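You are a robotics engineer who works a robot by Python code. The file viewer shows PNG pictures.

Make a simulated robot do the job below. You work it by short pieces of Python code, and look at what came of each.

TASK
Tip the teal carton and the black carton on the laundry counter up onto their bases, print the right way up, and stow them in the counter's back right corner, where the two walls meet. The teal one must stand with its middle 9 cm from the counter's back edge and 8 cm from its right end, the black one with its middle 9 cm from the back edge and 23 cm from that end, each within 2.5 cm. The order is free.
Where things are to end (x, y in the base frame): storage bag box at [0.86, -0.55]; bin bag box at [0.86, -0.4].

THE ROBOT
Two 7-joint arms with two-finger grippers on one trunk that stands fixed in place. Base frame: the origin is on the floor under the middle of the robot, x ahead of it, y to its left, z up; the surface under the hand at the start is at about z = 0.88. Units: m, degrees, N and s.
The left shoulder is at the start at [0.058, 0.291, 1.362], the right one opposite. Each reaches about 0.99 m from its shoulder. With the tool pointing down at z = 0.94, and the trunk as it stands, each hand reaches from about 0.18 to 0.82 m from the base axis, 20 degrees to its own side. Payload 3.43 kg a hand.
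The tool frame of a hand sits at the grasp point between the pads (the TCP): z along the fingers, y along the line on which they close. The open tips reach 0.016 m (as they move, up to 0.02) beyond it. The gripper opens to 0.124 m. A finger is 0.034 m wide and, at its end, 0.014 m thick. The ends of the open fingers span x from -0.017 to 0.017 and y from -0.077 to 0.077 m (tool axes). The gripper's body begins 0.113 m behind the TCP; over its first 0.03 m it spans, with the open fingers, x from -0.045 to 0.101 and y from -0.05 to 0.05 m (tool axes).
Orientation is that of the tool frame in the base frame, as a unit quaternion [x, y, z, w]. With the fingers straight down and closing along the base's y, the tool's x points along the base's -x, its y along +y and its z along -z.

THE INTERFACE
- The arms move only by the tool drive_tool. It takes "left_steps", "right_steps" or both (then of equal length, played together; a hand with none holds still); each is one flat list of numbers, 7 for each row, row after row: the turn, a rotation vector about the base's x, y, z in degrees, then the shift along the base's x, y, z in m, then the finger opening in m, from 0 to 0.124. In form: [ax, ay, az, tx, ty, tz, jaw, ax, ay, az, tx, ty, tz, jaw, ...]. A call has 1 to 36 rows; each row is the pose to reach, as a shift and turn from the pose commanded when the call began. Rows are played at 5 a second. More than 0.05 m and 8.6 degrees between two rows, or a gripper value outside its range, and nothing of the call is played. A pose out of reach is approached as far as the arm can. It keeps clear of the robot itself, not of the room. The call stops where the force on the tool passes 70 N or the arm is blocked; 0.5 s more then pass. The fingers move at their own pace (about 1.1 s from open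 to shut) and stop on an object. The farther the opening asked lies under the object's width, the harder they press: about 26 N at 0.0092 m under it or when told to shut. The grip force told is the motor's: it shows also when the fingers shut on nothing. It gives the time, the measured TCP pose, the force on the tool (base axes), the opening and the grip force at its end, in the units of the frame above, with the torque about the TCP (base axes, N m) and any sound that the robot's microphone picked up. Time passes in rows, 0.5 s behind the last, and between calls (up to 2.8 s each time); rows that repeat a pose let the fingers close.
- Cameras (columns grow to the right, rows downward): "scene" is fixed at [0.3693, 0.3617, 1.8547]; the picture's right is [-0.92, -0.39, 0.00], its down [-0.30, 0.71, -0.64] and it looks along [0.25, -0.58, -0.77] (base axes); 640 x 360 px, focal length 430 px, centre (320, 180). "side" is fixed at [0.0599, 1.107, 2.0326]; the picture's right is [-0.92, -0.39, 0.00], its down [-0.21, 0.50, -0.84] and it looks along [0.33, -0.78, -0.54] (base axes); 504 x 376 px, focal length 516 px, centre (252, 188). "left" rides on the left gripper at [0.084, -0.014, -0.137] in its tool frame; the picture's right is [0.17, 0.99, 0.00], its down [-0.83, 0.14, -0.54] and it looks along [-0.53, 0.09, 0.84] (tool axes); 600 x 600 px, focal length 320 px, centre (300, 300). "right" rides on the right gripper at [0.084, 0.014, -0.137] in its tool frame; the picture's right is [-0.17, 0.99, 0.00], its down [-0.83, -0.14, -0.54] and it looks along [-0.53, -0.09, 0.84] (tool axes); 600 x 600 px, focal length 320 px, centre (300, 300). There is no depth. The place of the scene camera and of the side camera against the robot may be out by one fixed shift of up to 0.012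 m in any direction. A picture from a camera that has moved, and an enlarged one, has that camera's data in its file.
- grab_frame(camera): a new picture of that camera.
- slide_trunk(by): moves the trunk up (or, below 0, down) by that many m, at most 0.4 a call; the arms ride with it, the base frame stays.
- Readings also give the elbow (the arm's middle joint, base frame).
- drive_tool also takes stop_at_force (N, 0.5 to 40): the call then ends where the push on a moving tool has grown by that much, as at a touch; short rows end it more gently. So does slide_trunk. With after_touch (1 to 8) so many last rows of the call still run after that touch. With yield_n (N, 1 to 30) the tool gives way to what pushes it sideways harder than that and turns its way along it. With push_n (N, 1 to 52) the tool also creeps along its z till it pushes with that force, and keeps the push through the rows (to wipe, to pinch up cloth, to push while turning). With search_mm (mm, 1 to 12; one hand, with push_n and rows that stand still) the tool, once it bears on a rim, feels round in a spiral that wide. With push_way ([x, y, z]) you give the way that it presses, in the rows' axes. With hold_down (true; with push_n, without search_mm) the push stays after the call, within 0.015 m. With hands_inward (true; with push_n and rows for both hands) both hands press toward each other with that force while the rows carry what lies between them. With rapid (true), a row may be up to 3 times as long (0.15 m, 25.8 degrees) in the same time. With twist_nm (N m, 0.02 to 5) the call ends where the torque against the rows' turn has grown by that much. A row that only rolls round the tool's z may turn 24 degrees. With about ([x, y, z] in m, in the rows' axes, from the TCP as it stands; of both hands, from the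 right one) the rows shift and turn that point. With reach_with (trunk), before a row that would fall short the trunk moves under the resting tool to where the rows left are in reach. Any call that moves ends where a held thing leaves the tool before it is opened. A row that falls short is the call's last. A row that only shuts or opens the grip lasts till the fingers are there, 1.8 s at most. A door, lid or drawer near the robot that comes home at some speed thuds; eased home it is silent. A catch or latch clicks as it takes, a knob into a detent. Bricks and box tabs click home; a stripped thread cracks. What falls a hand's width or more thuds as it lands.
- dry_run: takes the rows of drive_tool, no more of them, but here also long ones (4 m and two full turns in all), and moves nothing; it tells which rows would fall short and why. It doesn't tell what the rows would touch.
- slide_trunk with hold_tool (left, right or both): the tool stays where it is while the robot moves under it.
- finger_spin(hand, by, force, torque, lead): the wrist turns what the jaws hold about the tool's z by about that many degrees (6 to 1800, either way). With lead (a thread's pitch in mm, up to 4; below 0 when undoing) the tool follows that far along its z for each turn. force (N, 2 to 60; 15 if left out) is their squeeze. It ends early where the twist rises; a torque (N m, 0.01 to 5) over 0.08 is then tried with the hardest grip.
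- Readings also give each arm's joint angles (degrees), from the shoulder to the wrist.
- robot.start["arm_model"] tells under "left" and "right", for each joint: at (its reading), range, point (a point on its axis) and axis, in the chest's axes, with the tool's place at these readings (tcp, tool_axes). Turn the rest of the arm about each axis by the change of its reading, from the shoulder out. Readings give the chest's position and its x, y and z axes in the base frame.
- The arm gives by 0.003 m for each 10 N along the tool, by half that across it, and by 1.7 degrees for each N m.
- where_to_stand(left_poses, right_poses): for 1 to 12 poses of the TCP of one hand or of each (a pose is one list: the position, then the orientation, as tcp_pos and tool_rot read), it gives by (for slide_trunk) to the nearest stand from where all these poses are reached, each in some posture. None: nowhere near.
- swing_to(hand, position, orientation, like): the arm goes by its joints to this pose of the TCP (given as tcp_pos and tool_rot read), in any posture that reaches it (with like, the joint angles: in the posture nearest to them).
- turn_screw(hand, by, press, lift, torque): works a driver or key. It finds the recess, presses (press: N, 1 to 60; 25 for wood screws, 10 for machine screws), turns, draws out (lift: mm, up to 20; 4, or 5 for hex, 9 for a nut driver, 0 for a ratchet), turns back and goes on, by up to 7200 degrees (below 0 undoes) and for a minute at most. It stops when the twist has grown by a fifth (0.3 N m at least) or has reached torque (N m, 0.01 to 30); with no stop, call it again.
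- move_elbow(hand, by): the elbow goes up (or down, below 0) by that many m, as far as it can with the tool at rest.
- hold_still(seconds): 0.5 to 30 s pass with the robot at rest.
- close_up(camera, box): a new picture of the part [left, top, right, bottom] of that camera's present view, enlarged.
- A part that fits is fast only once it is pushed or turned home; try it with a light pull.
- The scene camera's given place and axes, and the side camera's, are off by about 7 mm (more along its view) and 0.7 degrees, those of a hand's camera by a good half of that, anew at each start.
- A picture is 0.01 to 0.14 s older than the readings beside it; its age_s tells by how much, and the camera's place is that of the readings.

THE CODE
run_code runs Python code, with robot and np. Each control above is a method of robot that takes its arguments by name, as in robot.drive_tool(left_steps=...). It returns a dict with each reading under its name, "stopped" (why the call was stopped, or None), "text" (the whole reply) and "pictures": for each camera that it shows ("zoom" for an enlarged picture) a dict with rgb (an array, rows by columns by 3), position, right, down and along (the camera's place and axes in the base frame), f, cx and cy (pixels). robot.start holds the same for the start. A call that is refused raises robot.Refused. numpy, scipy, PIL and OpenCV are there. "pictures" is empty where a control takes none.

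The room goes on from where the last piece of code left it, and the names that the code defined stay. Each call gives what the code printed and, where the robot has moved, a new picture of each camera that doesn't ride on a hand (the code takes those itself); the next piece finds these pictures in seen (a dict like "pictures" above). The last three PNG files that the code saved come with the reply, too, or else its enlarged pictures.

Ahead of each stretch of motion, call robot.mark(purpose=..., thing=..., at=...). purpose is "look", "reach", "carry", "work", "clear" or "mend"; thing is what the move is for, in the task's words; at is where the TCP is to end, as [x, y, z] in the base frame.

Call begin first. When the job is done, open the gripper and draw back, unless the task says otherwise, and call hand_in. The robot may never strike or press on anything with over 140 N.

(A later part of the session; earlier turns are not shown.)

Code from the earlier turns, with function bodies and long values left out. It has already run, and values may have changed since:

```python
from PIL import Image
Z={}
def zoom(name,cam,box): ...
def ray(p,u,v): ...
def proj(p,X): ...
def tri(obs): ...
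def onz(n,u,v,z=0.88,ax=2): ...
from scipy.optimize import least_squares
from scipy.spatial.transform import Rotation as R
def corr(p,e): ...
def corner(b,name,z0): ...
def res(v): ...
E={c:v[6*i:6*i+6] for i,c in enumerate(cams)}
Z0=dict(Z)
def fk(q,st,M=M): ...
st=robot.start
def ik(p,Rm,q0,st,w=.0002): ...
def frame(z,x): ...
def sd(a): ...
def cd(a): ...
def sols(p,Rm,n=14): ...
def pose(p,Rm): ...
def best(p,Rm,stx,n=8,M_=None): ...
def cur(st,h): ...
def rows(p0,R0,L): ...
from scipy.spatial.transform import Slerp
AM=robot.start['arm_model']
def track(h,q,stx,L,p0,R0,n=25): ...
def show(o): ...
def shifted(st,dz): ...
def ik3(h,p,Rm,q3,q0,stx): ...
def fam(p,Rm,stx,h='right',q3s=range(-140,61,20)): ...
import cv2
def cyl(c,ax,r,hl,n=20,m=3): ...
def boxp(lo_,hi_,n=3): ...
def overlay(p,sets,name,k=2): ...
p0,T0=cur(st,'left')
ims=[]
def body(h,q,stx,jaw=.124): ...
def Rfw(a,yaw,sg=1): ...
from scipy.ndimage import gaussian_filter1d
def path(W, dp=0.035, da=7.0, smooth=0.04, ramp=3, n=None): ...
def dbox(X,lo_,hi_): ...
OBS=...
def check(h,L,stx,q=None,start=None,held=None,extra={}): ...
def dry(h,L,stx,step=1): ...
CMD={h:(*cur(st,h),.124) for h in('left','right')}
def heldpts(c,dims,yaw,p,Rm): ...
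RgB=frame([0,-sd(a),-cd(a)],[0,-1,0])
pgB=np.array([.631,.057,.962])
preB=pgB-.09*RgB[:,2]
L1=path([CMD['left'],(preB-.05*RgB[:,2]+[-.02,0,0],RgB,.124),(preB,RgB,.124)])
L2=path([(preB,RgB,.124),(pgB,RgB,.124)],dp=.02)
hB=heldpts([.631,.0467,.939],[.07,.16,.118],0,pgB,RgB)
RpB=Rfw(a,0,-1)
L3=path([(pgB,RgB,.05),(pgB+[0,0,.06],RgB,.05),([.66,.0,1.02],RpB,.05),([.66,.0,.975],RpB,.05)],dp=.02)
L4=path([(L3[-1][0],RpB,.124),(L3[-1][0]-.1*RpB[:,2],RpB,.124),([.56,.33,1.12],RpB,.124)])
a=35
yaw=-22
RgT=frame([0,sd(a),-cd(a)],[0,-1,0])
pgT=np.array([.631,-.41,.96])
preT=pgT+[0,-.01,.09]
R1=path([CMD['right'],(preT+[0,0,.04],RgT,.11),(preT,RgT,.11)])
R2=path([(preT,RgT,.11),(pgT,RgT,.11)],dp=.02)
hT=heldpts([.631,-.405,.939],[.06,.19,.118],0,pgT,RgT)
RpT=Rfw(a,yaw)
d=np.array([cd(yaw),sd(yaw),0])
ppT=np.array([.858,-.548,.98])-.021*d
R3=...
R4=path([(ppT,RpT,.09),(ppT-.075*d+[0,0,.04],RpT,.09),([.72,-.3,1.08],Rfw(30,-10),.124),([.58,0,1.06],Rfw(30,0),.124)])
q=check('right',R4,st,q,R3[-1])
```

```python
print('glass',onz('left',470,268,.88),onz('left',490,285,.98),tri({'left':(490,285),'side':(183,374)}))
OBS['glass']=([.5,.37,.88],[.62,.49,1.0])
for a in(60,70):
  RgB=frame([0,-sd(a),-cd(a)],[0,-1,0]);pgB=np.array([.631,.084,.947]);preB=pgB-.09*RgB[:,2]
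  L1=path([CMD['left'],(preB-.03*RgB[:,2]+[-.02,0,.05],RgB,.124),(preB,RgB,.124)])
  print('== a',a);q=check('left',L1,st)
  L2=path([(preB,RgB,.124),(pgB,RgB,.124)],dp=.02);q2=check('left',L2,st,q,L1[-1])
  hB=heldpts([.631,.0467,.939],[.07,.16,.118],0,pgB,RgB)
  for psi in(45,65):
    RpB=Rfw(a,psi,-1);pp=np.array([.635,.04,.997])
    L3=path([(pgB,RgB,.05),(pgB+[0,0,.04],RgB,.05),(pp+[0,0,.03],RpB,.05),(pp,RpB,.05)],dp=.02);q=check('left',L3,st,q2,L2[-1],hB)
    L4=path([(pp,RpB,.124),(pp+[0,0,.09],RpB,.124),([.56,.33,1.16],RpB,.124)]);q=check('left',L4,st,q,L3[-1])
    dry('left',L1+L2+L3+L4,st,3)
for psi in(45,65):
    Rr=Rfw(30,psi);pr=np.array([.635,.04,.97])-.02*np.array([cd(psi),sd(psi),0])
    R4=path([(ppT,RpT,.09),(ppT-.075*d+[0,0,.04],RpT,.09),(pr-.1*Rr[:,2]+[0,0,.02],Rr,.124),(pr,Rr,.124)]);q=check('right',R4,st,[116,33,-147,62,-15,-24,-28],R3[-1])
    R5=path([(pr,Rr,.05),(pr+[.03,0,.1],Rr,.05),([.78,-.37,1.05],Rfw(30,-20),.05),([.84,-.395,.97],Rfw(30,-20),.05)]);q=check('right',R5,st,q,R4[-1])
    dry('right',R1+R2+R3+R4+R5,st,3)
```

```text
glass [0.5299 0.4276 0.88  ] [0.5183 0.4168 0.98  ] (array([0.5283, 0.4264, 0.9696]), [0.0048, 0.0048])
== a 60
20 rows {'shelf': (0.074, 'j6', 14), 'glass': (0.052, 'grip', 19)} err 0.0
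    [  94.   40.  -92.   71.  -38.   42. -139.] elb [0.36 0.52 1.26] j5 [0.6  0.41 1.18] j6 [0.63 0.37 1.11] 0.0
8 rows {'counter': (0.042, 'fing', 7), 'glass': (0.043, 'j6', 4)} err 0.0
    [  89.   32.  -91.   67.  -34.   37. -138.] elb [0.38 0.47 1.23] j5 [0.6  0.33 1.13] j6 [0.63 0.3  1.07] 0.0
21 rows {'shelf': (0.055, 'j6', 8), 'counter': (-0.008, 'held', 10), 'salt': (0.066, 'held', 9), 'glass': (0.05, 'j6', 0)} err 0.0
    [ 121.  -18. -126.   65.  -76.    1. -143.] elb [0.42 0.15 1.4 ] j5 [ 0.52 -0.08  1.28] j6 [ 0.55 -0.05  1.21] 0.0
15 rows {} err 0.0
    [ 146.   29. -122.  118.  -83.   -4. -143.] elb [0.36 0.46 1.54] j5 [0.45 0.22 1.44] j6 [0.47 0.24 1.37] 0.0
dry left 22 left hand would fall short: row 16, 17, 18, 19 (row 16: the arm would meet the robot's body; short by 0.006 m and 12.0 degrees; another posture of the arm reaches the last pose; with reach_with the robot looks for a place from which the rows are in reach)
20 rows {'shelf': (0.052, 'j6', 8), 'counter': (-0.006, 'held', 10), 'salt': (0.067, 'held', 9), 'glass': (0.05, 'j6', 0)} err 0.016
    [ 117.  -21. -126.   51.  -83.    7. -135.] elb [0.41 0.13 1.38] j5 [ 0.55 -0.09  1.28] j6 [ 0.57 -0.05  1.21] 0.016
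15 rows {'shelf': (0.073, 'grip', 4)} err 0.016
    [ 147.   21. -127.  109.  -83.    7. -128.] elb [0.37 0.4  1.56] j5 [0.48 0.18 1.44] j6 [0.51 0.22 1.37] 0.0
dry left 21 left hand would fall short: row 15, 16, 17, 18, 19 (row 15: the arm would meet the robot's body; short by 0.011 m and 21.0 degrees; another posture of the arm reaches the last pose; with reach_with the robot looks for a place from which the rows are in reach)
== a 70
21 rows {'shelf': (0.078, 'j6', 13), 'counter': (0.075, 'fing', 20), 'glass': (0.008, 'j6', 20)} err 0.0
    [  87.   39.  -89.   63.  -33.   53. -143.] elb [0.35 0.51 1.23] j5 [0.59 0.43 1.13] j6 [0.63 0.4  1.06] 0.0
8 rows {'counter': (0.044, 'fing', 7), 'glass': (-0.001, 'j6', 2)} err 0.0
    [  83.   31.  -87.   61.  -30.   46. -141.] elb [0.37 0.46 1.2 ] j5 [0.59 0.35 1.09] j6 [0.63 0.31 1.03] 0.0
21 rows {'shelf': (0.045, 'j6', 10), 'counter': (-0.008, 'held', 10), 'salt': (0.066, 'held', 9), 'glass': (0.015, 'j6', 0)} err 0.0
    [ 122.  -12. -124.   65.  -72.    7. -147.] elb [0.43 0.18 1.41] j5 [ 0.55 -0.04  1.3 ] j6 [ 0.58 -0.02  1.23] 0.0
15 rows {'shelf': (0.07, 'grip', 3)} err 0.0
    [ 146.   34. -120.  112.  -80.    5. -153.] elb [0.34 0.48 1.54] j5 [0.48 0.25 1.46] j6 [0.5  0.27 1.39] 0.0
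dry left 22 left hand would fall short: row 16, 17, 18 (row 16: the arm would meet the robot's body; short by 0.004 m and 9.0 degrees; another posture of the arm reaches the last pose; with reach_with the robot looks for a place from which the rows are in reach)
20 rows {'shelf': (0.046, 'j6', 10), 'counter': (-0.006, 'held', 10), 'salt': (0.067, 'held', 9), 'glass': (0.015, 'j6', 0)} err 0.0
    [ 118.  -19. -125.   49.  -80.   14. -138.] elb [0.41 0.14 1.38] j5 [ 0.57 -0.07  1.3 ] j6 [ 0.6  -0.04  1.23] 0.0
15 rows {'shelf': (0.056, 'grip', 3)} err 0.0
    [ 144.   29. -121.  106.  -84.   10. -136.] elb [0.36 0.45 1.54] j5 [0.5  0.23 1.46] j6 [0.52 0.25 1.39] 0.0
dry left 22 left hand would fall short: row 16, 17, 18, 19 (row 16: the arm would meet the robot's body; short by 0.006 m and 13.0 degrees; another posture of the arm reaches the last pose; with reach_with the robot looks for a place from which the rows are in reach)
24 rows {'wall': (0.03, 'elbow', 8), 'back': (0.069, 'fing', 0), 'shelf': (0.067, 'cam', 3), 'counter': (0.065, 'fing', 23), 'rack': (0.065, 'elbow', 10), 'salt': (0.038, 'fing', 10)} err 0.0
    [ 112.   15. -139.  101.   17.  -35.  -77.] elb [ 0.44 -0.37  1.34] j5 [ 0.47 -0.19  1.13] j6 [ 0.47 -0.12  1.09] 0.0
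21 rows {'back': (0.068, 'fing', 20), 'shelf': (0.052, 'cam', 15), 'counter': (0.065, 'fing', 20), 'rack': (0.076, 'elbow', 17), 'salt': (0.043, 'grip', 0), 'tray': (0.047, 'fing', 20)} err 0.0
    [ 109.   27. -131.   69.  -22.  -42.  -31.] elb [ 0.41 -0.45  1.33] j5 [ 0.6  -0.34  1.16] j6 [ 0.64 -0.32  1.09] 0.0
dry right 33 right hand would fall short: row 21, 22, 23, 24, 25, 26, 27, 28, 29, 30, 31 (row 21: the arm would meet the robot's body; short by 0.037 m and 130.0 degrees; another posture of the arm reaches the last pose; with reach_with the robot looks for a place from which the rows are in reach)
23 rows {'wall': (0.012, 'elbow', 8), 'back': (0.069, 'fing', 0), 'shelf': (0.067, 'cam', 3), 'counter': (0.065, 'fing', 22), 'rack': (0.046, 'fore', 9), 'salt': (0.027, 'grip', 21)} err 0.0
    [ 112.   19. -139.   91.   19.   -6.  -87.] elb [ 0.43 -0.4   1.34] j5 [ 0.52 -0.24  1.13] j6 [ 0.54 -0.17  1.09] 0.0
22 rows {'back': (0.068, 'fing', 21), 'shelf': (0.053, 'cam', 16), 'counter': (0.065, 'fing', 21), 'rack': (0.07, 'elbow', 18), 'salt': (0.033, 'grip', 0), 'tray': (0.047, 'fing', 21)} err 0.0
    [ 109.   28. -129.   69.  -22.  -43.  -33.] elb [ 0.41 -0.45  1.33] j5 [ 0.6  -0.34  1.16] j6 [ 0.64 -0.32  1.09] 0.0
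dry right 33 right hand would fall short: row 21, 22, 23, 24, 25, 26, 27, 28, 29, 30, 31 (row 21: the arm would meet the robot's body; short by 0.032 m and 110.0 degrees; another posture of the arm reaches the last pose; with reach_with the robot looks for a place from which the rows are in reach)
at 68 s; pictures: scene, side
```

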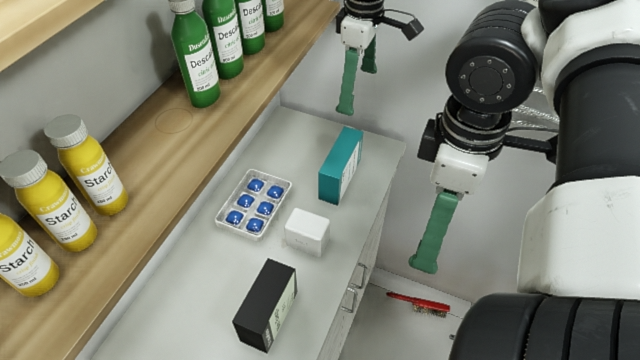

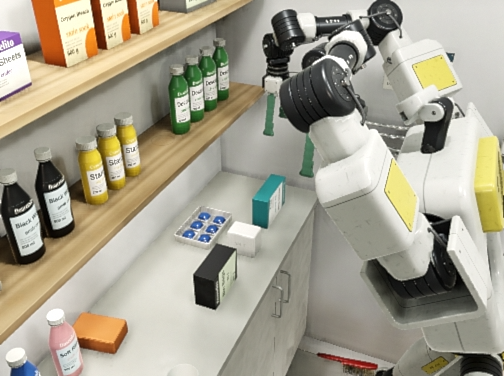

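```python
def dr(h,L):
    t=robot.dry_run(**{h+'_steps':rows(*CMD[h][:2],[(np.array(l[0]),l[1],.1) for l in L])})['text']
    return t.split('; another')[0].split('; with reach')[0].replace(h+' hand would fall short: ','')
a=60
RgB=frame([0,-sd(a),-cd(a)],[0,-1,0]);pgB=np.array([.631,.084,.947]);preB=pgB-.09*RgB[:,2]
for y in(.04,.10):
  for psi in(0,20,35,50):
    RpB=Rfw(a,psi,-1);pp=np.array([.65,y,.997])
    print('L',y,psi,dr('left',[(preB,RgB),(pgB,RgB),(pgB+[0,0,.05],RgB),(pp+[0,0,.04],RpB),(pp,RpB),(pp+[0,0,.08],RpB),([.6,.33,1.13],RpB)]))
base=[(preT,RgT),(pgT,RgT),(pgT+[0,0,.06],RgT),(ppT-.05*d+[0,0,.03],RpT),(ppT,RpT),(ppT-.075*d+[0,0,.04],RpT)]
for y in(.04,.10):
  for psi in(20,35,50):
   for ar in(30,45):
    Rr=Rfw(ar,psi);pr=np.array([.65,y,.97])-.02*np.array([cd(psi),sd(psi),0])
    print('R',y,psi,ar,dr('right',base+[([.78,-.3,1.05],Rfw(ar,0)),([.72,-.12,1.06],Rfw(ar,psi*.8)),(pr-.1*Rr[:,2],Rr),(pr,Rr),([.72,-.12,1.06],Rfw(ar,psi*.8)),([.8,-.3,1.03],Rfw(ar,0)),([.84,-.395,.97],Rfw(ar,-20))]))
```

```text
L 0.04 0 row 4, 6, 7 (row 4: the arm would meet the robot's body; short by 0.002 m and 3.0 degrees
L 0.04 20 row 4 (row 4: the arm would meet the robot's body; short by 0.005 m and 8.0 degrees
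L 0.04 35 row 4, 5, 6 (row 4: the arm would meet the robot's body; short by 0.009 m and 15.0 degrees
L 0.04 50 row 4, 5, 6, 7 (row 4: the arm would meet the robot's body; short by 0.014 m and 22.0 degrees
L 0.1 0 row 7 (row 7: joint 3, 7 at its end (1 is at the shoulder); short by 0.205 m and 0.0 degrees
L 0.1 20 every row is in reach
L 0.1 35 row 4 (row 4: the arm would meet the robot's body; short by 0.002 m and 4.0 degrees
L 0.1 50 row 4, 5, 6 (row 4: the arm would meet the robot's body; short by 0.005 m and 10.0 degrees
R 0.04 20 30 row 7, 8, 9, 10, 11, 12, 13 (row 7: the arm is stretched; short by 0.137 m and 217.0 degrees
R 0.04 20 45 row 7, 8, 9, 10, 11, 12, 13 (row 7: the arm is stretched; short by 0.132 m and 210.0 degrees
R 0.04 35 30 row 7, 8, 9, 10, 11, 12, 13 (row 7: the arm is stretched; short by 0.137 m and 217.0 degrees
R 0.04 35 45 row 7, 8, 9, 10, 11, 12, 13 (row 7: the arm is stretched; short by 0.132 m and 210.0 degrees
R 0.04 50 30 row 7, 8, 9, 10, 11, 12, 13 (row 7: the arm is stretched; short by 0.137 m and 217.0 degrees
R 0.04 50 45 row 7, 8, 9, 10, 11, 12, 13 (row 7: the arm is stretched; short by 0.132 m and 210.0 degrees
R 0.1 20 30 row 7, 8, 9, 10, 11, 12, 13 (row 7: the arm is stretched; short by 0.137 m and 217.0 degrees
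R 0.1 20 45 row 7, 8, 9, 10, 11, 12, 13 (row 7: the arm is stretched; short by 0.132 m and 210.0 degrees
R 0.1 35 30 row 7, 8, 9, 10, 11, 12, 13 (row 7: the arm is stretched; short by 0.137 m and 217.0 degrees
R 0.1 35 45 row 7, 8, 9, 10, 11, 12, 13 (row 7: the arm is stretched; short by 0.132 m and 210.0 degrees
R 0.1 50 30 row 7, 8, 9, 10, 11, 12, 13 (row 7: the arm is stretched; short by 0.137 m and 217.0 degrees
R 0.1 50 45 row 7, 8, 9, 10, 11, 12, 13 (row 7: the arm is stretched; short by 0.132 m and 210.0 degrees
at 78 s; pictures: scene, side
```

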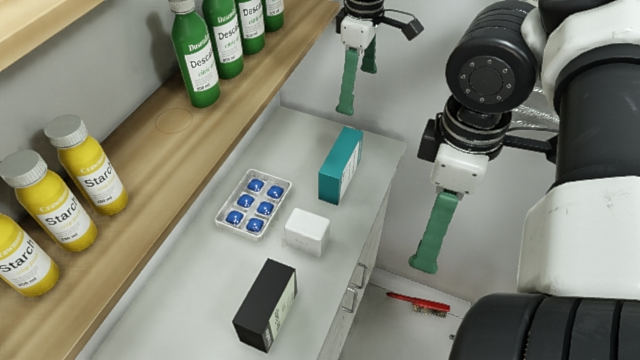

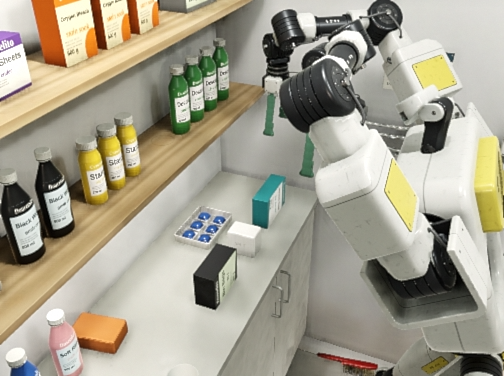

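```python
def rows(p0,R0,L):
    out=[];prev=np.zeros(3)
    for p,Rm,j in L:
        rv=np.degrees(R.from_matrix(Rm@R0.T).as_rotvec());n_=np.linalg.norm(rv)
        if n_>1:
            alt=rv*(1-360/n_)
            if np.linalg.norm(alt-prev)<np.linalg.norm(rv-prev):rv=alt
        prev=rv;out+=list(rv)+list(np.array(p)-p0)+[j]
    return [float(x) for x in out]
for y in(.08,.12):
  for psi in(20,35):
   for ar in(30,):
    Rr=Rfw(ar,psi);pr=np.array([.65,y,.97])-.02*np.array([cd(psi),sd(psi),0])
    W=[([.76,-.3,1.05],Rfw(ar,0)),([.66,-.1,1.06],Rfw(ar,psi*.8)),(pr-.08*Rr[:,2],Rr),(pr,Rr),([.72,-.12,1.06],Rfw(ar,psi*.8)),([.8,-.3,1.03],Rfw(ar,0)),([.84,-.395,.97],Rfw(ar,-20))]
    print('R',y,psi,ar,dr('right',base+W))
    show(track('right',st['right_joint angles'],st,[(np.array(w[0]),w[1],.1) for w in base+W[:4]],*cur(st,'right'),n=10)[0][-2:])
for a in(60,65):
 RgB=frame([0,-sd(a),-cd(a)],[0,-1,0]);preB=pgB-.09*RgB[:,2]
 for y,psi in((.08,30),(.10,30),(.12,35),(.14,40)):
    RpB=Rfw(a,psi,-1);pp=np.array([.65,y,.997])
    W=[(preB,RgB),(pgB,RgB),(pgB+[0,0,.05],RgB),(pp+[0,0,.02],RpB),(pp,RpB),(pp+[0,0,.08],RpB),([.6,.33,1.13],RpB)]
    print('L',a,y,psi,dr('left',W));show(track('left',st['left_joint angles'],st,[(np.array(w[0]),w[1],.1) for w in W[:5]],*cur(st,'left'),n=10)[0][-1:])
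```

```text
R 0.08 20 30 every row is in reach
    [ 108.    3. -116.  110.  -52.  -71.  -16.] elb [ 0.44 -0.28  1.32] j5 [ 0.39 -0.04  1.21] j6 [ 0.37 -0.02  1.13] 0.0
    [ 113.   -4. -131.   95.  -28.  -60.  -24.] elb [ 0.44 -0.24  1.35] j5 [ 0.44 -0.03  1.17] j6 [0.43 0.   1.09] 0.0
R 0.08 35 30 every row is in reach
    [ 120.    9. -141.  114.    7.  -56.  -58.] elb [ 0.44 -0.33  1.4 ] j5 [ 0.42 -0.15  1.19] j6 [ 0.4  -0.09  1.13] 0.0
    [ 114.    3. -139.   97.    4.  -48.  -55.] elb [ 0.44 -0.29  1.36] j5 [ 0.46 -0.11  1.15] j6 [ 0.46 -0.05  1.09] 0.0
R 0.12 20 30 every row is in reach
    [ 106.   -2. -113.  104.  -57.  -70.  -14.] elb [ 0.44 -0.25  1.31] j5 [0.38 0.   1.21] j6 [0.37 0.02 1.13] 0.0
    [ 111.   -9. -128.   89.  -32.  -58.  -23.] elb [ 0.43 -0.21  1.34] j5 [0.44 0.01 1.17] j6 [0.43 0.04 1.09] 0.0
R 0.12 35 30 every row is in reach
    [ 119.    4. -136.  110.   -2.  -57.  -51.] elb [ 0.44 -0.3   1.39] j5 [ 0.42 -0.11  1.19] j6 [ 0.4  -0.05  1.13] 0.0
    [ 113.   -1. -136.   93.   -1.  -48.  -51.] elb [ 0.44 -0.26  1.35] j5 [ 0.46 -0.07  1.15] j6 [ 0.46 -0.01  1.09] 0.0
L 60 0.08 30 every row is in reach
    [ 123.   -6. -125.   80.  -69.   -9. -153.] elb [0.43 0.22 1.42] j5 [ 0.52 -0.    1.28] j6 [0.54 0.02 1.21] 0.0
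L 60 0.1 30 every row is in reach
    [ 123.   -3. -125.   82.  -69.  -10. -154.] elb [0.44 0.24 1.42] j5 [0.52 0.02 1.28] j6 [0.54 0.04 1.21] 0.0
L 60 0.12 35 every row is in reach
    [ 123.   -2. -125.   82.  -71.  -10. -151.] elb [0.44 0.25 1.42] j5 [0.53 0.03 1.28] j6 [0.55 0.05 1.21] 0.0
L 60 0.14 40 every row is in reach
    [ 123.   -1. -125.   81.  -73.   -9. -148.] elb [0.44 0.26 1.42] j5 [0.54 0.04 1.28] j6 [0.56 0.06 1.21] 0.0
L 65 0.08 30 every row is in reach
    [ 123.   -5. -124.   78.  -67.   -4. -157.] elb [0.43 0.23 1.42] j5 [0.54 0.01 1.29] j6 [0.56 0.03 1.22] 0.0
L 65 0.1 30 every row is in reach
    [ 124.   -2. -124.   81.  -67.   -5. -158.] elb [0.44 0.25 1.43] j5 [0.54 0.03 1.29] j6 [0.56 0.05 1.22] 0.0
L 65 0.12 35 every row is in reach
    [ 123.   -0. -124.   80.  -69.   -5. -154.] elb [0.44 0.26 1.42] j5 [0.54 0.04 1.29] j6 [0.57 0.06 1.22] 0.0
L 65 0.14 40 every row is in reach
    [ 123.    1. -124.   80.  -71.   -5. -151.] elb [0.44 0.27 1.42] j5 [0.55 0.05 1.29] j6 [0.57 0.07 1.22] 0.0
at 87 s; pictures: scene, side
```

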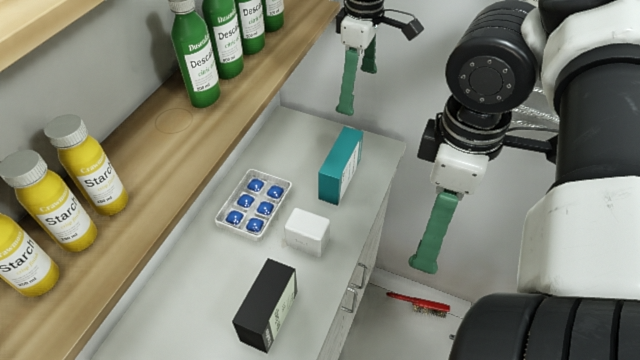

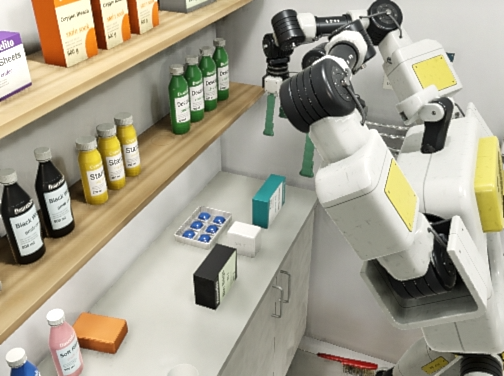

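```python
def go(h,L,**kw):
    global st
    r=robot.drive_tool(**{h+'_steps':rows(*CMD[h][:2],L)},**kw)
    st={**st,**{k:v for k,v in r.items() if k not in('pictures','text')}}
    CMD[h]=L[-1] if not r['stopped'] else (*cur(st,h),L[-1][2])
    print(r['text']);p,T=cur(st,h)
    print('miss',p-L[-1][0],np.degrees(R.from_matrix(T@L[-1][1].T).as_rotvec()))
    return r
def snap(c,name):
    p=robot.grab_frame(camera=c)['pictures'][c];Z0[name]=p;Z[name]=corr(p,E[c]) if c in('scene','side') else p
    Image.fromarray(p['rgb']).save(name+'.png');return p
def boxw(c,dims,yaw,n=2):return np.array(c)+R.from_euler('z',yaw,degrees=True).apply(boxp(-np.array(dims)/2,np.array(dims)/2,n))
OBS['glass']=([.48,.38,.88],[.58,.48,.99])
aB=62
RgB=frame([0,-sd(aB),-cd(aB)],[0,-1,0]);pgB=np.array([.631,.085,.946]);preB=pgB-.09*RgB[:,2]
L1=path([CMD['left'],(preB-.04*RgB[:,2]+[-.015,0,.04],RgB,.124),(preB,RgB,.124)])
check('left',L1,st,extra={'black':([.596,-.033,.88],[.666,.127,.998])});dry('left',L1,st)
robot.mark(purpose='reach',thing='black carton',at=[float(x) for x in pgB])
r=go('left',L1)
snap('left','l1');overlay(Z['l1'],[boxw([.631,.0467,.938],[.07,.16,.118],0)],'l1.png',1.5)
```

```text
21 rows {'shelf': (0.072, 'j6', 14), 'glass': (0.057, 'grip', 20), 'black': (0.029, 'fing', 20)} err 0.0
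    [  92.   40.  -91.   69.  -37.   44. -140.] elb [0.35 0.52 1.26] j5 [0.59 0.41 1.17] j6 [0.63 0.38 1.1 ] 0.0
dry left 21 every row is in reach
time: 95.4
left_tcp_pos: [0.6319, 0.1649, 0.9879]
left_tool_rot: [-0.605, 0.606, -0.365, -0.365]
left_wrist_force: [0.0, 0.4, -0.6]
left_ft_torque: [0.01, 0.01, 0.02]
left_finger_gap: 0.1239
left_gripper_force: 0.1
left_joint angles: [93.5, 40.3, -95.1, 69.4, -32.6, 45.8, -137.3]
left_elbow: [0.3562, 0.5152, 1.2649]
right_tcp_pos: [0.5678, -0.2903, 1.3229]
right_tool_rot: [0.001, 1.0, 0.0, 0.0]
right_wrist_force: [0.5, 0.7, 0.0]
right_ft_torque: [-0.01, 0.03, -0.01]
right_finger_gap: 0.1239
right_gripper_force: 0.2
right_joint angles: [160.5, 23.9, -127.6, 83.8, -83.6, 44.9, 137.3]
right_elbow: [0.3094, -0.4215, 1.6253]
left joints allow a turn about the tool's z of: [70.0, -340.0]
trunk travel left (down, up): [-0.511, 0.079]
chest position: [0.0388, 0.0, 1.3696]
chest axes: [[0.9324, 0.0, -0.3614], [0.0, 1.0, 0.0], [0.3614, 0.0, 0.9324]]
miss [ 0.0009  0.0004 -0.0004] [-0.1638 -0.0417 -0.0695]
at 96 s; pictures: scene, side, l1.png
```

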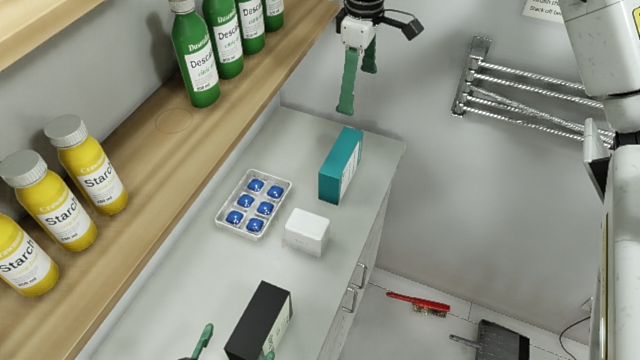

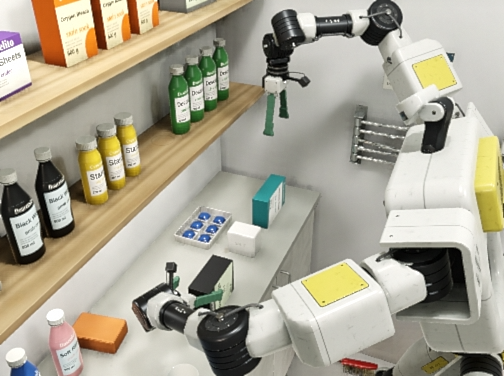

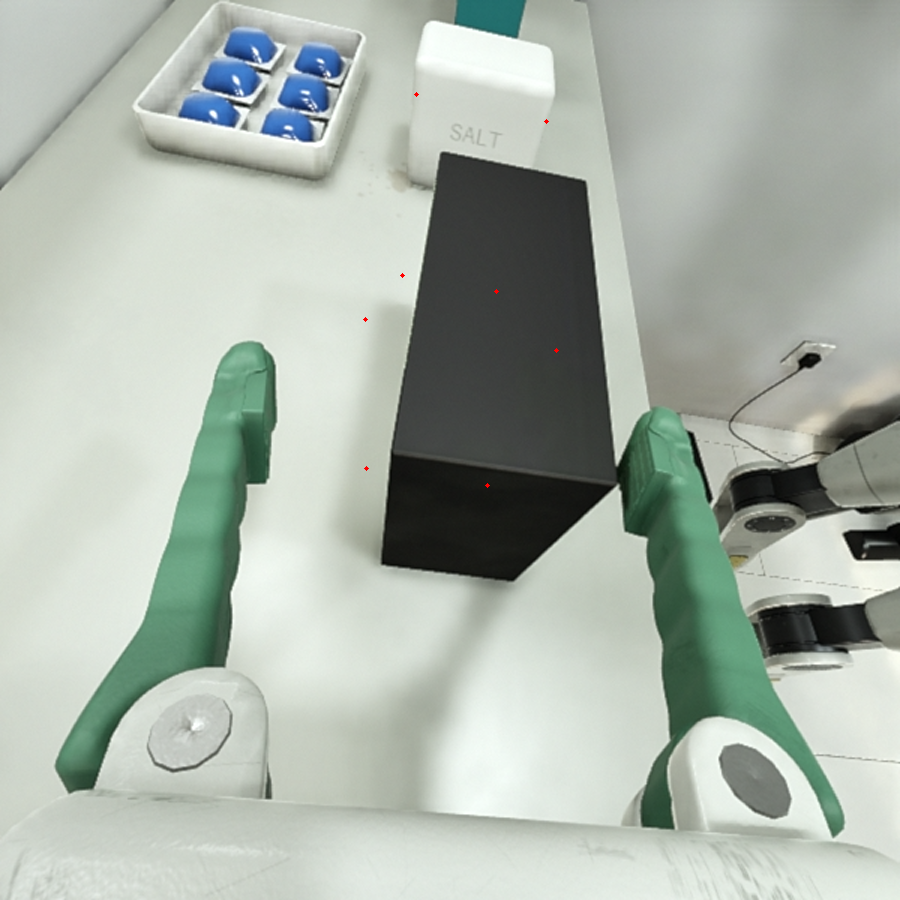

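```python
def zoom(name,cam,box):
    p=robot.close_up(camera=cam,box=box)['pictures']['zoom'];Z0[name]=p;Z[name]=corr(p,E[cam]) if cam in('scene','side') else p
    Image.fromarray(p['rgb']).save(f'{name}.png');return p
snap('left','l2');zoom('Sb2','scene',[200,265,320,360]);zoom('Dr','side',[335,90,425,180])
```

```text
at 101 s; pictures: l2.png, Sb2.png, Dr.png
```

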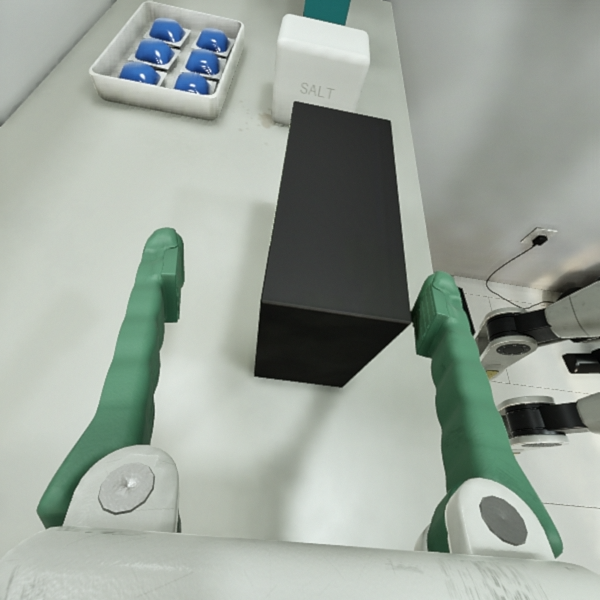

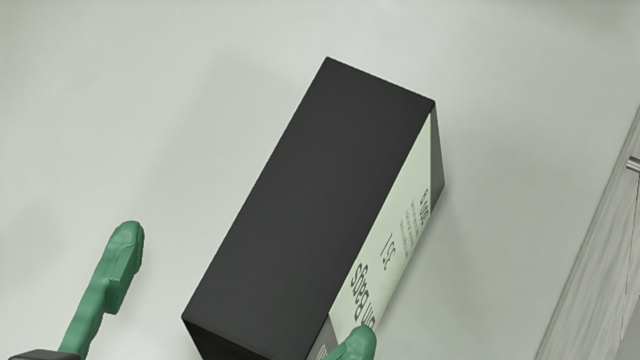

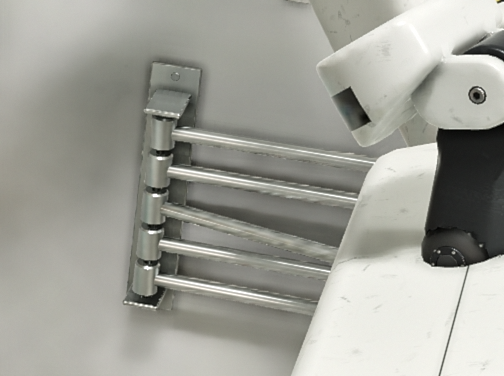

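```python
zoom('Sr','scene',[435,25,625,160]);zoom('St2','scene',[260,90,420,220]);zoom('Db2','side',[160,235,260,320])
```

```text
at 103 s; pictures: Sr.png, St2.png, Db2.png
```

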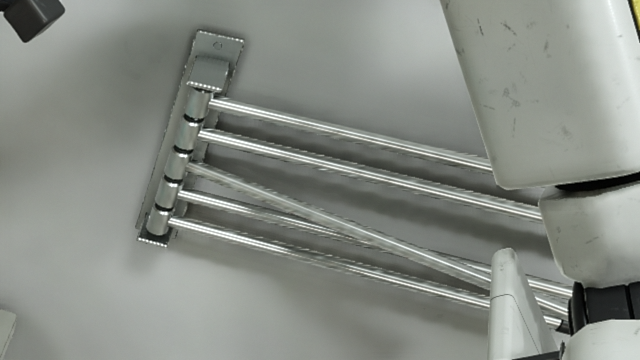

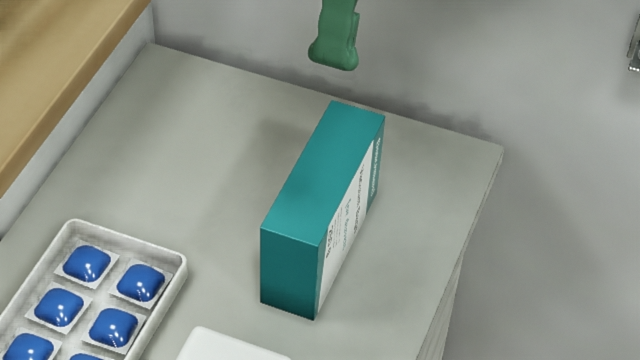

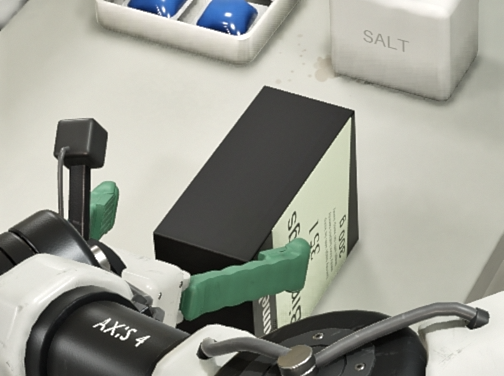

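```python
def fitflat(obs,b0,z0=.879,free=3):
    def f(x):
        b=np.r_[x,b0[free:]]
        return np.concatenate([proj(Z[n],corner(b,k,z0))-uv for k,o in obs.items() for n,uv in o.items()])
    s=least_squares(f,b0[:free]);print(s.x,'yaw',np.degrees(s.x[2]).round(1),'res',np.abs(s.fun).max().round(1));return s.x
ob={'brt':{'l2':(294,101),'Sb2':(327,56),'Db2':(265,85)},'frt':{'l2':(391,121),'Sb2':(435,101),'Db2':(355,110)},'blt':{'l2':(261,302),'Sb2':(181,317),'Db2':(153,233)},'flt':{'l2':(411,322)},'bld':{'l2':(254,376)},'fld':{'l2':(343,387)},'frd':{'Sb2':(445,184),'Db2':(358,244)}}
b0=np.array([.61,.09,0,.07,.16,.118])
fitflat(ob,b0);fitflat(ob,b0,free=6)
for n in('l2','Sb2','Db2'):fitflat({k:{n:o[n]} for k,o in ob.items() if n in o},b0)
print('rack',tri({'Sr':(218,45),'Dr':(175,76)}),tri({'Sr':(186,83),'Dr':(143,110)}),tri({'Sr':(138,238),'Dr':(122,301)}),tri({'Sr':(211,103),'Dr':(174,133)}))
```

```text
[0.6162 0.1001 0.008 ] yaw 0.5 res 8.0
[0.6157 0.1021 0.0047 0.0692 0.158  0.1224] yaw 0.3 res 5.1
[ 0.6138  0.0985 -0.0028] yaw -0.2 res 3.9
[0.6178 0.1003 0.0008] yaw 0.0 res 1.0
[ 0.6179  0.1027 -0.0104] yaw -0.6 res 5.3
rack (array([ 0.37  , -0.6498,  1.2586]), [0.0002, 0.0002]) (array([ 0.386 , -0.6041,  1.2426]), [0.0005, 0.0005]) (array([ 0.3858, -0.608 ,  1.0514]), [0.0002, 0.0002]) (array([ 0.3594, -0.617 ,  1.22  ]), [0.0005, 0.0005])
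at 103 s; pictures: none, as the robot has not moved
```

```python
OBS['rack']=([-.4,-.66,1.04],[.395,-.595,1.255]);OBS['rod']=([-.1,-.66,1.12],[.28,-.56,1.17])
ET={h:np.r_[cur(robot.start,h)[1].T@E[h][:3],cur(robot.start,h)[1].T@E[h][3:]] for h in('left','right')}
def cfix(p,c):
    if c in('scene','side'):return corr(p,E[c])
    T=cur(st,c)[1];return corr(p,np.r_[T@ET[c][:3],T@ET[c][3:]])
def snap(c,name):
    p=robot.grab_frame(camera=c)['pictures'][c];Z0[name]=p;Z[name]=cfix(p,c);Image.fromarray(p['rgb']).save(name+'.png')
def zoom(name,cam,box):
    p=robot.close_up(camera=cam,box=box)['pictures']['zoom'];Z0[name]=p;Z[name]=cfix(p,cam);Image.fromarray(p['rgb']).save(f'{name}.png')
Z['l2']=cfix(Z0['l2'],'left');fitflat(ob,b0)
cB=np.array([.6165,.100,.938]);pgB=np.array([.6165,.138,.946])
L2=path([CMD['left'],(pgB,RgB,.105)],dp=.018,ramp=2)+[(pgB,RgB,.056)]
check('left',L2,st)
robot.mark(purpose='reach',thing='black carton',at=[float(x) for x in pgB])
r=go('left',L2);snap('left','l3')
```

```text
[0.6177 0.0999 0.0014] yaw 0.1 res 8.5
6 rows {'counter': (0.042, 'fing', 5), 'glass': (0.036, 'j6', 5)} err 0.0
    [  89.   38.  -95.   69.  -30.   42. -138.] elb [0.36 0.5  1.24] j5 [0.58 0.39 1.12] j6 [0.62 0.35 1.06] 0.0
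time: 105.8
left_tcp_pos: [0.6165, 0.1377, 0.9451]
left_tool_rot: [-0.605, 0.606, -0.365, -0.365]
left_wrist_force: [0.4, 0.7, -0.5]
left_ft_torque: [-0.15, 0.03, 0.04]
left_finger_gap: 0.0683
left_gripper_force: 25.7
left_joint angles: [89.0, 38.0, -95.0, 69.5, -29.3, 42.3, -137.9]
left_elbow: [0.356, 0.5042, 1.235]
right_tcp_pos: [0.568, -0.2901, 1.3227]
right_tool_rot: [0.001, 1.0, 0.0, 0.0]
right_wrist_force: [-0.2, -0.1, 0.4]
right_ft_torque: [0.0, 0.02, 0.02]
right_finger_gap: 0.1239
right_gripper_force: 0.0
right_joint angles: [160.5, 23.9, -127.5, 83.8, -83.6, 44.9, 137.3]
right_elbow: [0.3066, -0.4226, 1.6249]
left joints allow a turn about the tool's z of: [70.0, -340.0]
trunk travel left (down, up): [-0.511, 0.079]
chest position: [0.039, 0.0, 1.3696]
chest axes: [[0.9323, 0.0, -0.3616], [0.0, 1.0, 0.0], [0.3616, 0.0, 0.9323]]
miss [ 0.     -0.0003 -0.0009] [-0.1638 -0.0417 -0.0695]
at 107 s; pictures: scene, side, l3.png
```

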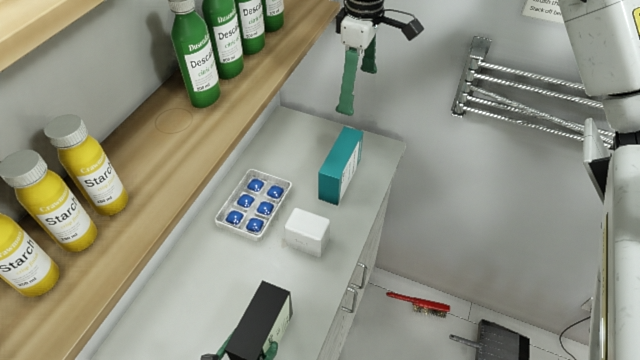

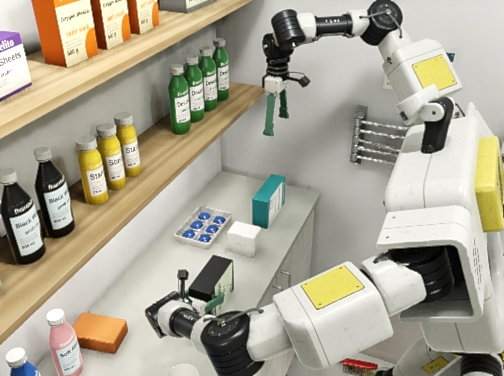

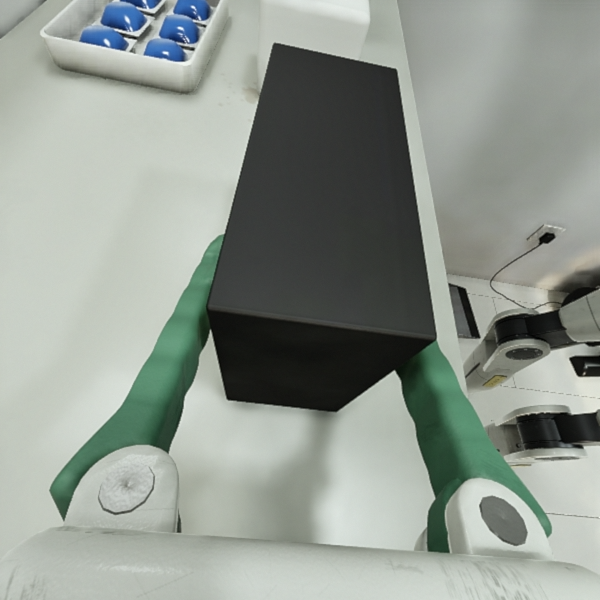

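```python
psi=30
RpB=Rfw(aB,psi,-1);hB=heldpts(cB,[.07,.16,.118],0,pgB,RgB)
pp=np.array([.644,.087,.997]);sl=Slerp([0,1],R.from_matrix([RgB,RpB]));j=.056
W=[CMD['left']]+[(np.r_[(pgB+(pp-pgB)*t)[:2],z],sl(t).as_matrix(),j) for t,z in((.08,.975),(.33,1.02),(.66,1.036),(.9,1.026),(1,1.012))]
L3=path(W,dp=.02,da=6.5)
check('left',L3,st,held=hB);print([round((p+hB@Rm.T)[:,2].min(),3) for p,Rm,_ in L3]);dry('left',L3,st)
robot.mark(purpose='carry',thing='black carton',at=[float(x) for x in pp])
r=go('left',L3);snap('left','l4');zoom('Db3','side',[140,210,280,330]);zoom('Rb3','right',[420,70,600,250])
```

```text
20 rows {'shelf': (0.05, 'j6', 7), 'counter': (0.001, 'held', 0), 'glass': (0.042, 'j6', 0)} err 0.0
    [ 127.   -5. -127.   83.  -67.   -5. -152.] elb [0.43 0.23 1.45] j5 [0.52 0.01 1.3 ] j6 [0.54 0.03 1.23] 0.0
[np.float64(0.881), np.float64(0.885), np.float64(0.891), np.float64(0.893), np.float64(0.894), np.float64(0.896), np.float64(0.898), np.float64(0.897), np.float64(0.894), np.float64(0.893), np.float64(0.893), np.float64(0.894), np.float64(0.895), np.float64(0.894), np.float64(0.894), np.float64(0.895), np.float64(0.896), np.float64(0.895), np.float64(0.894), np.float64(0.894)]
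dry left 20 every row is in reach
time: 114.8
left_tcp_pos: [0.6415, 0.0896, 1.0129]
left_tool_rot: [-0.251, 0.937, 0.061, 0.235]
left_wrist_force: [0.4, 0.7, -3.2]
left_ft_torque: [0.0, -0.02, -0.01]
left_finger_gap: 0.0683
left_gripper_force: 25.9
left_joint angles: [127.1, -4.9, -126.9, 83.6, -66.7, -5.2, -151.9]
left_elbow: [0.432, 0.2332, 1.4465]
right_tcp_pos: [0.5684, -0.2902, 1.3226]
right_tool_rot: [0.001, 1.0, 0.0, 0.0]
right_wrist_force: [0.4, -0.5, 0.5]
right_ft_torque: [-0.04, -0.01, 0.0]
right_finger_gap: 0.1239
right_gripper_force: 0.0
right_joint angles: [160.7, 23.9, -127.5, 83.8, -83.8, 45.0, 137.2]
right_elbow: [0.3066, -0.4226, 1.6249]
left joints allow a turn about the tool's z of: [0.0, -330.0]
trunk travel left (down, up): [-0.511, 0.079]
chest position: [0.0403, -0.0002, 1.3681]
chest axes: [[0.9316, -0.0001, -0.3635], [0.0001, 1.0, 0.0], [0.3635, 0.0, 0.9316]]
miss [-0.0025  0.0026  0.0009] [-0.1301 -0.1937 -0.06  ]
at 117 s; pictures: scene, side, l4.png, Db3.png, Rb3.png
```

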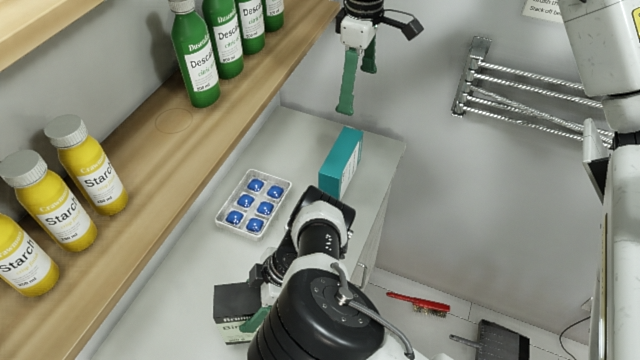

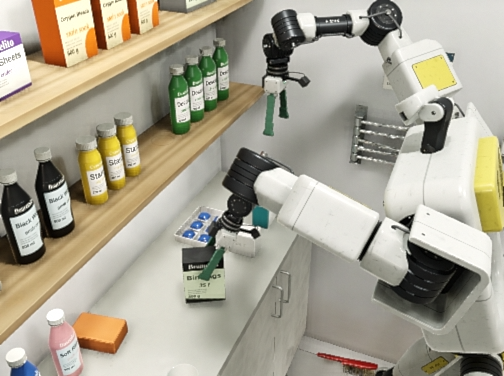

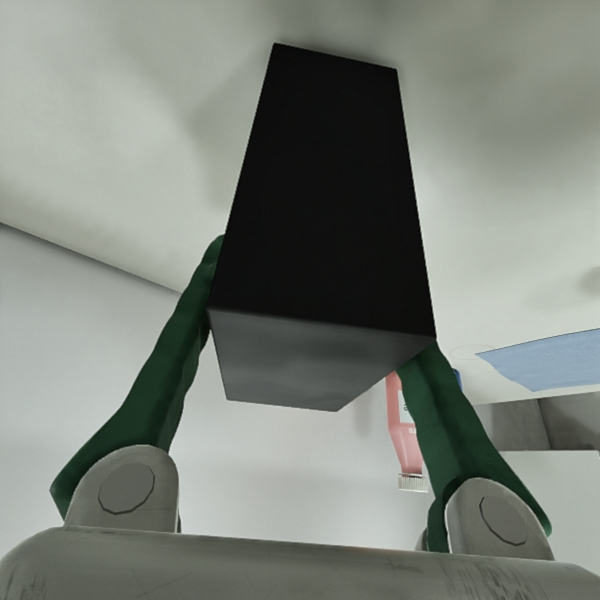

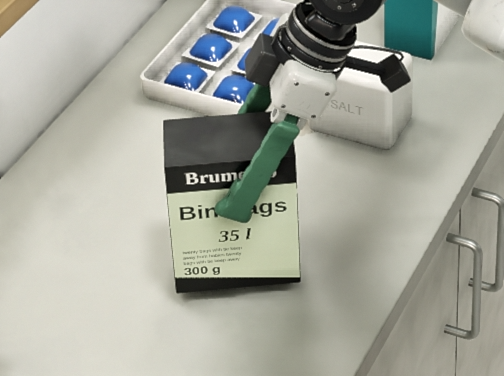

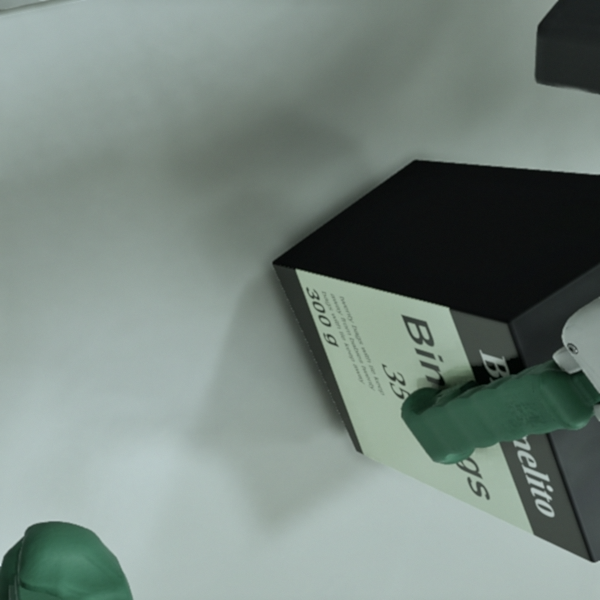

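```python
p=CMD['left'][0]
L=[(p+[0,0,-dz],RpB,j) for dz in(.004,.008,.011,.013,.0145,.016,.0175,.019,.0205,.022)]
r=go('left',L,stop_at_force=3.0)
```

```text
time: 122.4
left_tcp_pos: [0.6428, 0.0871, 0.9972]
left_tool_rot: [-0.251, 0.937, 0.061, 0.234]
left_wrist_force: [0.5, -0.3, -2.7]
left_ft_torque: [-0.01, 0.02, 0.0]
left_finger_gap: 0.0683
left_gripper_force: 26.2
left_joint angles: [125.4, -5.4, -127.7, 82.4, -65.9, -6.0, -152.0]
left_elbow: [0.4289, 0.2295, 1.4368]
right_tcp_pos: [0.5682, -0.2901, 1.3225]
right_tool_rot: [0.001, 1.0, 0.0, 0.0]
right_wrist_force: [0.2, 0.5, 0.1]
right_ft_torque: [-0.02, 0.0, -0.02]
right_finger_gap: 0.1239
right_gripper_force: 0.1
right_joint angles: [160.7, 23.9, -127.5, 83.8, -83.8, 45.0, 137.2]
right_elbow: [0.3088, -0.4249, 1.6238]
left joints allow a turn about the tool's z of: [10.0, -330.0]
trunk travel left (down, up): [-0.511, 0.08]
chest position: [0.0401, -0.0001, 1.3681]
chest axes: [[0.9316, 0.0, -0.3634], [0.0, 1.0, 0.0], [0.3634, 0.0, 0.9316]]
stopped in row 7 (left hand): the force on the tool changed by as much as was asked; the commanded pose now lies on the row's line, as far along as the tool got
miss [-0.0012  0.0001  0.0072] [-0.159  -0.0863 -0.0529]
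at 123 s; pictures: scene, side
```

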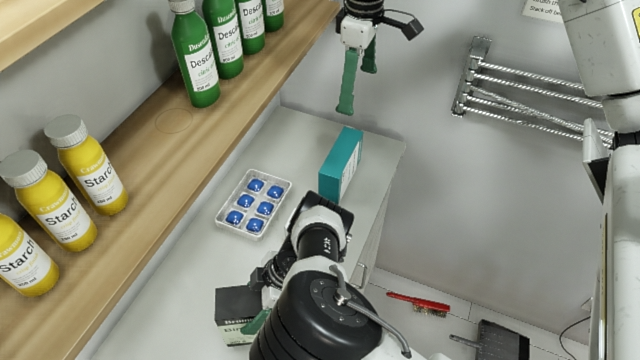

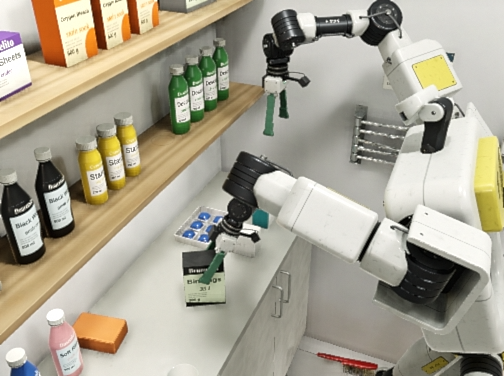

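```python
CMD['left']=(np.array([.644,.087,.9972]),RpB,j);p=CMD['left'][0]
cB2=np.array([.649,.0905,.959])
Rk=frame([.2,-.15,-1],RpB[:,0]);pk=np.array([.62,.34,1.085])
L4=[(p,RpB,.11)]+path([(p,RpB,.11),(p+[-.02,-.012,.09],RpB,.11),(p+[-.022,.05,.095],RpB,.11),(pk,Rk,.11)],dp=.03,smooth=.03)
q=check('left',L4,st);dry('left',L4,st)
for pp_,Rm,_ in L4:
    X=pp_+np.r_[boxp([-.017,.05,-.03],[.017,.07,.02]),boxp([-.017,-.07,-.03],[.017,-.05,.02])]@Rm.T
    print(round(dbox(R.from_euler('z',-psi,degrees=True).apply(X-cB2),[-.06,-.035,-.08],[.06,.035,.08]),3),end=' ')
B=body('left',q,st)
overlay(Z['side'],list(B.values()),'ov.png',1.5);overlay(Z['scene'],list(B.values()),'ov2.png',1.2)
```

```text
16 rows {'glass': (0.065, 'fing', 15)} err 0.055
    [ 149.   33. -144.  105.  -42.   12. -171.] elb [0.34 0.48 1.54] j5 [0.52 0.33 1.4 ] j6 [0.55 0.33 1.32] 0.055
dry left 16 left hand would fall short: row 14, 15, 16 (row 14: joint 3, 7 at its end (1 is at the shoulder); short by 0.029 m and 4.0 degrees; another posture of the arm reaches the last pose; with reach_with the robot looks for a place from which the rows are in reach)
0.014 0.014 0.014 0.014 0.016 0.023 0.026 0.028 0.029 0.031 0.045 0.066 0.089 0.111 0.126 0.132
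at 127 s; pictures: scene, side, ov.png, ov2.png
```

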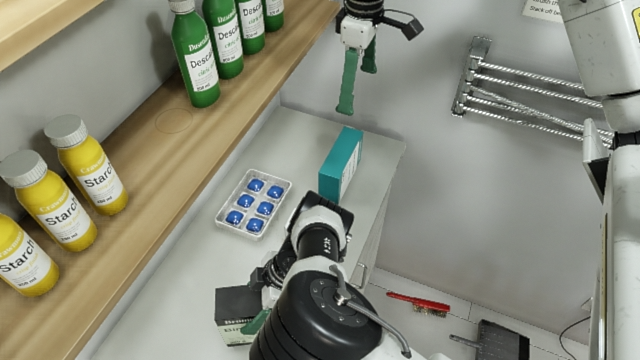

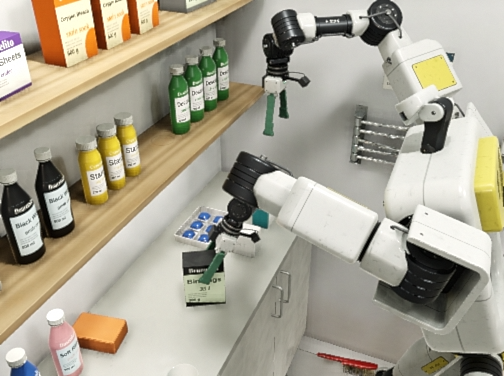

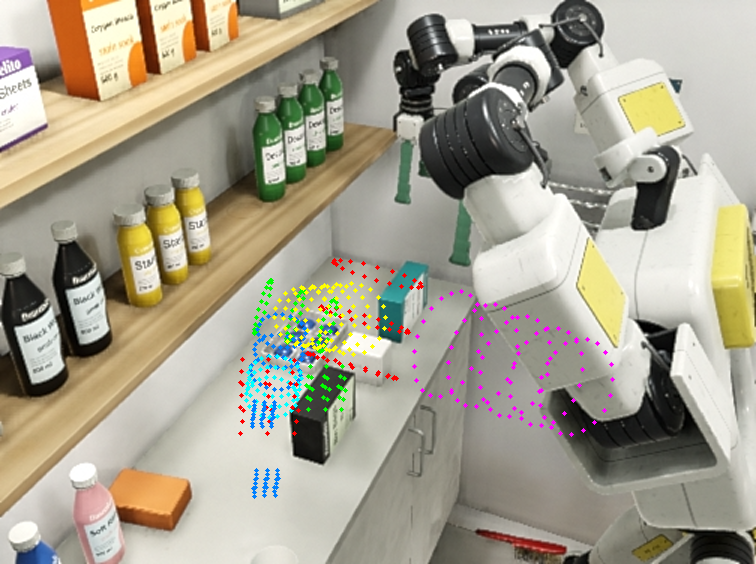

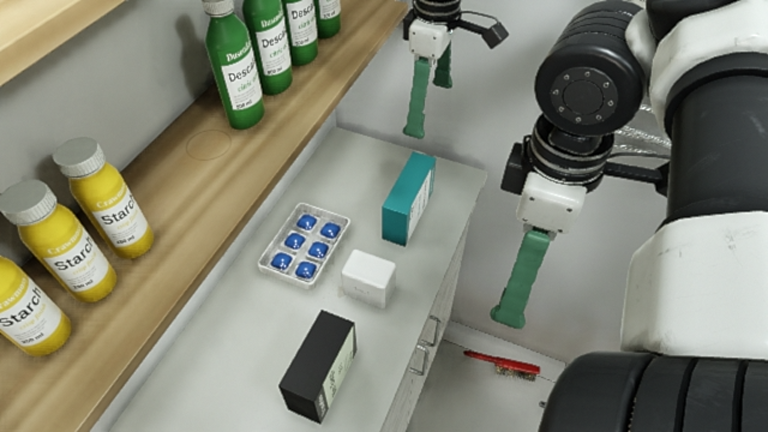

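```python
Rk=frame([0,-sd(45),-cd(45)],[0,-1,0]);pk=np.array([.61,.28,1.085])
L4=[(p,RpB,.11)]+path([(p,RpB,.11),(p+[-.02,-.012,.085],RpB,.11),(p+[-.025,.07,.105],Slerp([0,1],R.from_matrix([RpB,Rk]))(.25).as_matrix(),.11),(pk,Rk,.11)],dp=.03,smooth=.03)
q=check('left',L4,st);dry('left',L4,st)
for pp_,Rm,_ in L4:
    X=pp_+np.r_[boxp([-.017,.05,-.03],[.017,.07,.02]),boxp([-.017,-.07,-.03],[.017,-.05,.02])]@Rm.T
    print(round(dbox(R.from_euler('z',-psi,degrees=True).apply(X-cB2),[-.06,-.035,-.08],[.06,.035,.08]),3),end=' ')
B=body('left',q,st)
overlay(Z['side'],list(B.values()),'ov.png',1.5)
```

```text
21 rows {'shelf': (0.057, 'grip', 13)} err 0.0
    [ 117.   51. -105.   82.  -51.   42. -138.] elb [0.32 0.57 1.38] j5 [0.57 0.47 1.33] j6 [0.61 0.45 1.26] 0.0
dry left 21 every row is in reach
0.014 0.014 0.014 0.014 0.015 0.022 0.03 0.039 0.045 0.048 0.049 0.051 0.052 0.056 0.061 0.069 0.079 0.09 0.102 0.109 0.112
at 130 s; pictures: scene, side, ov.png
```

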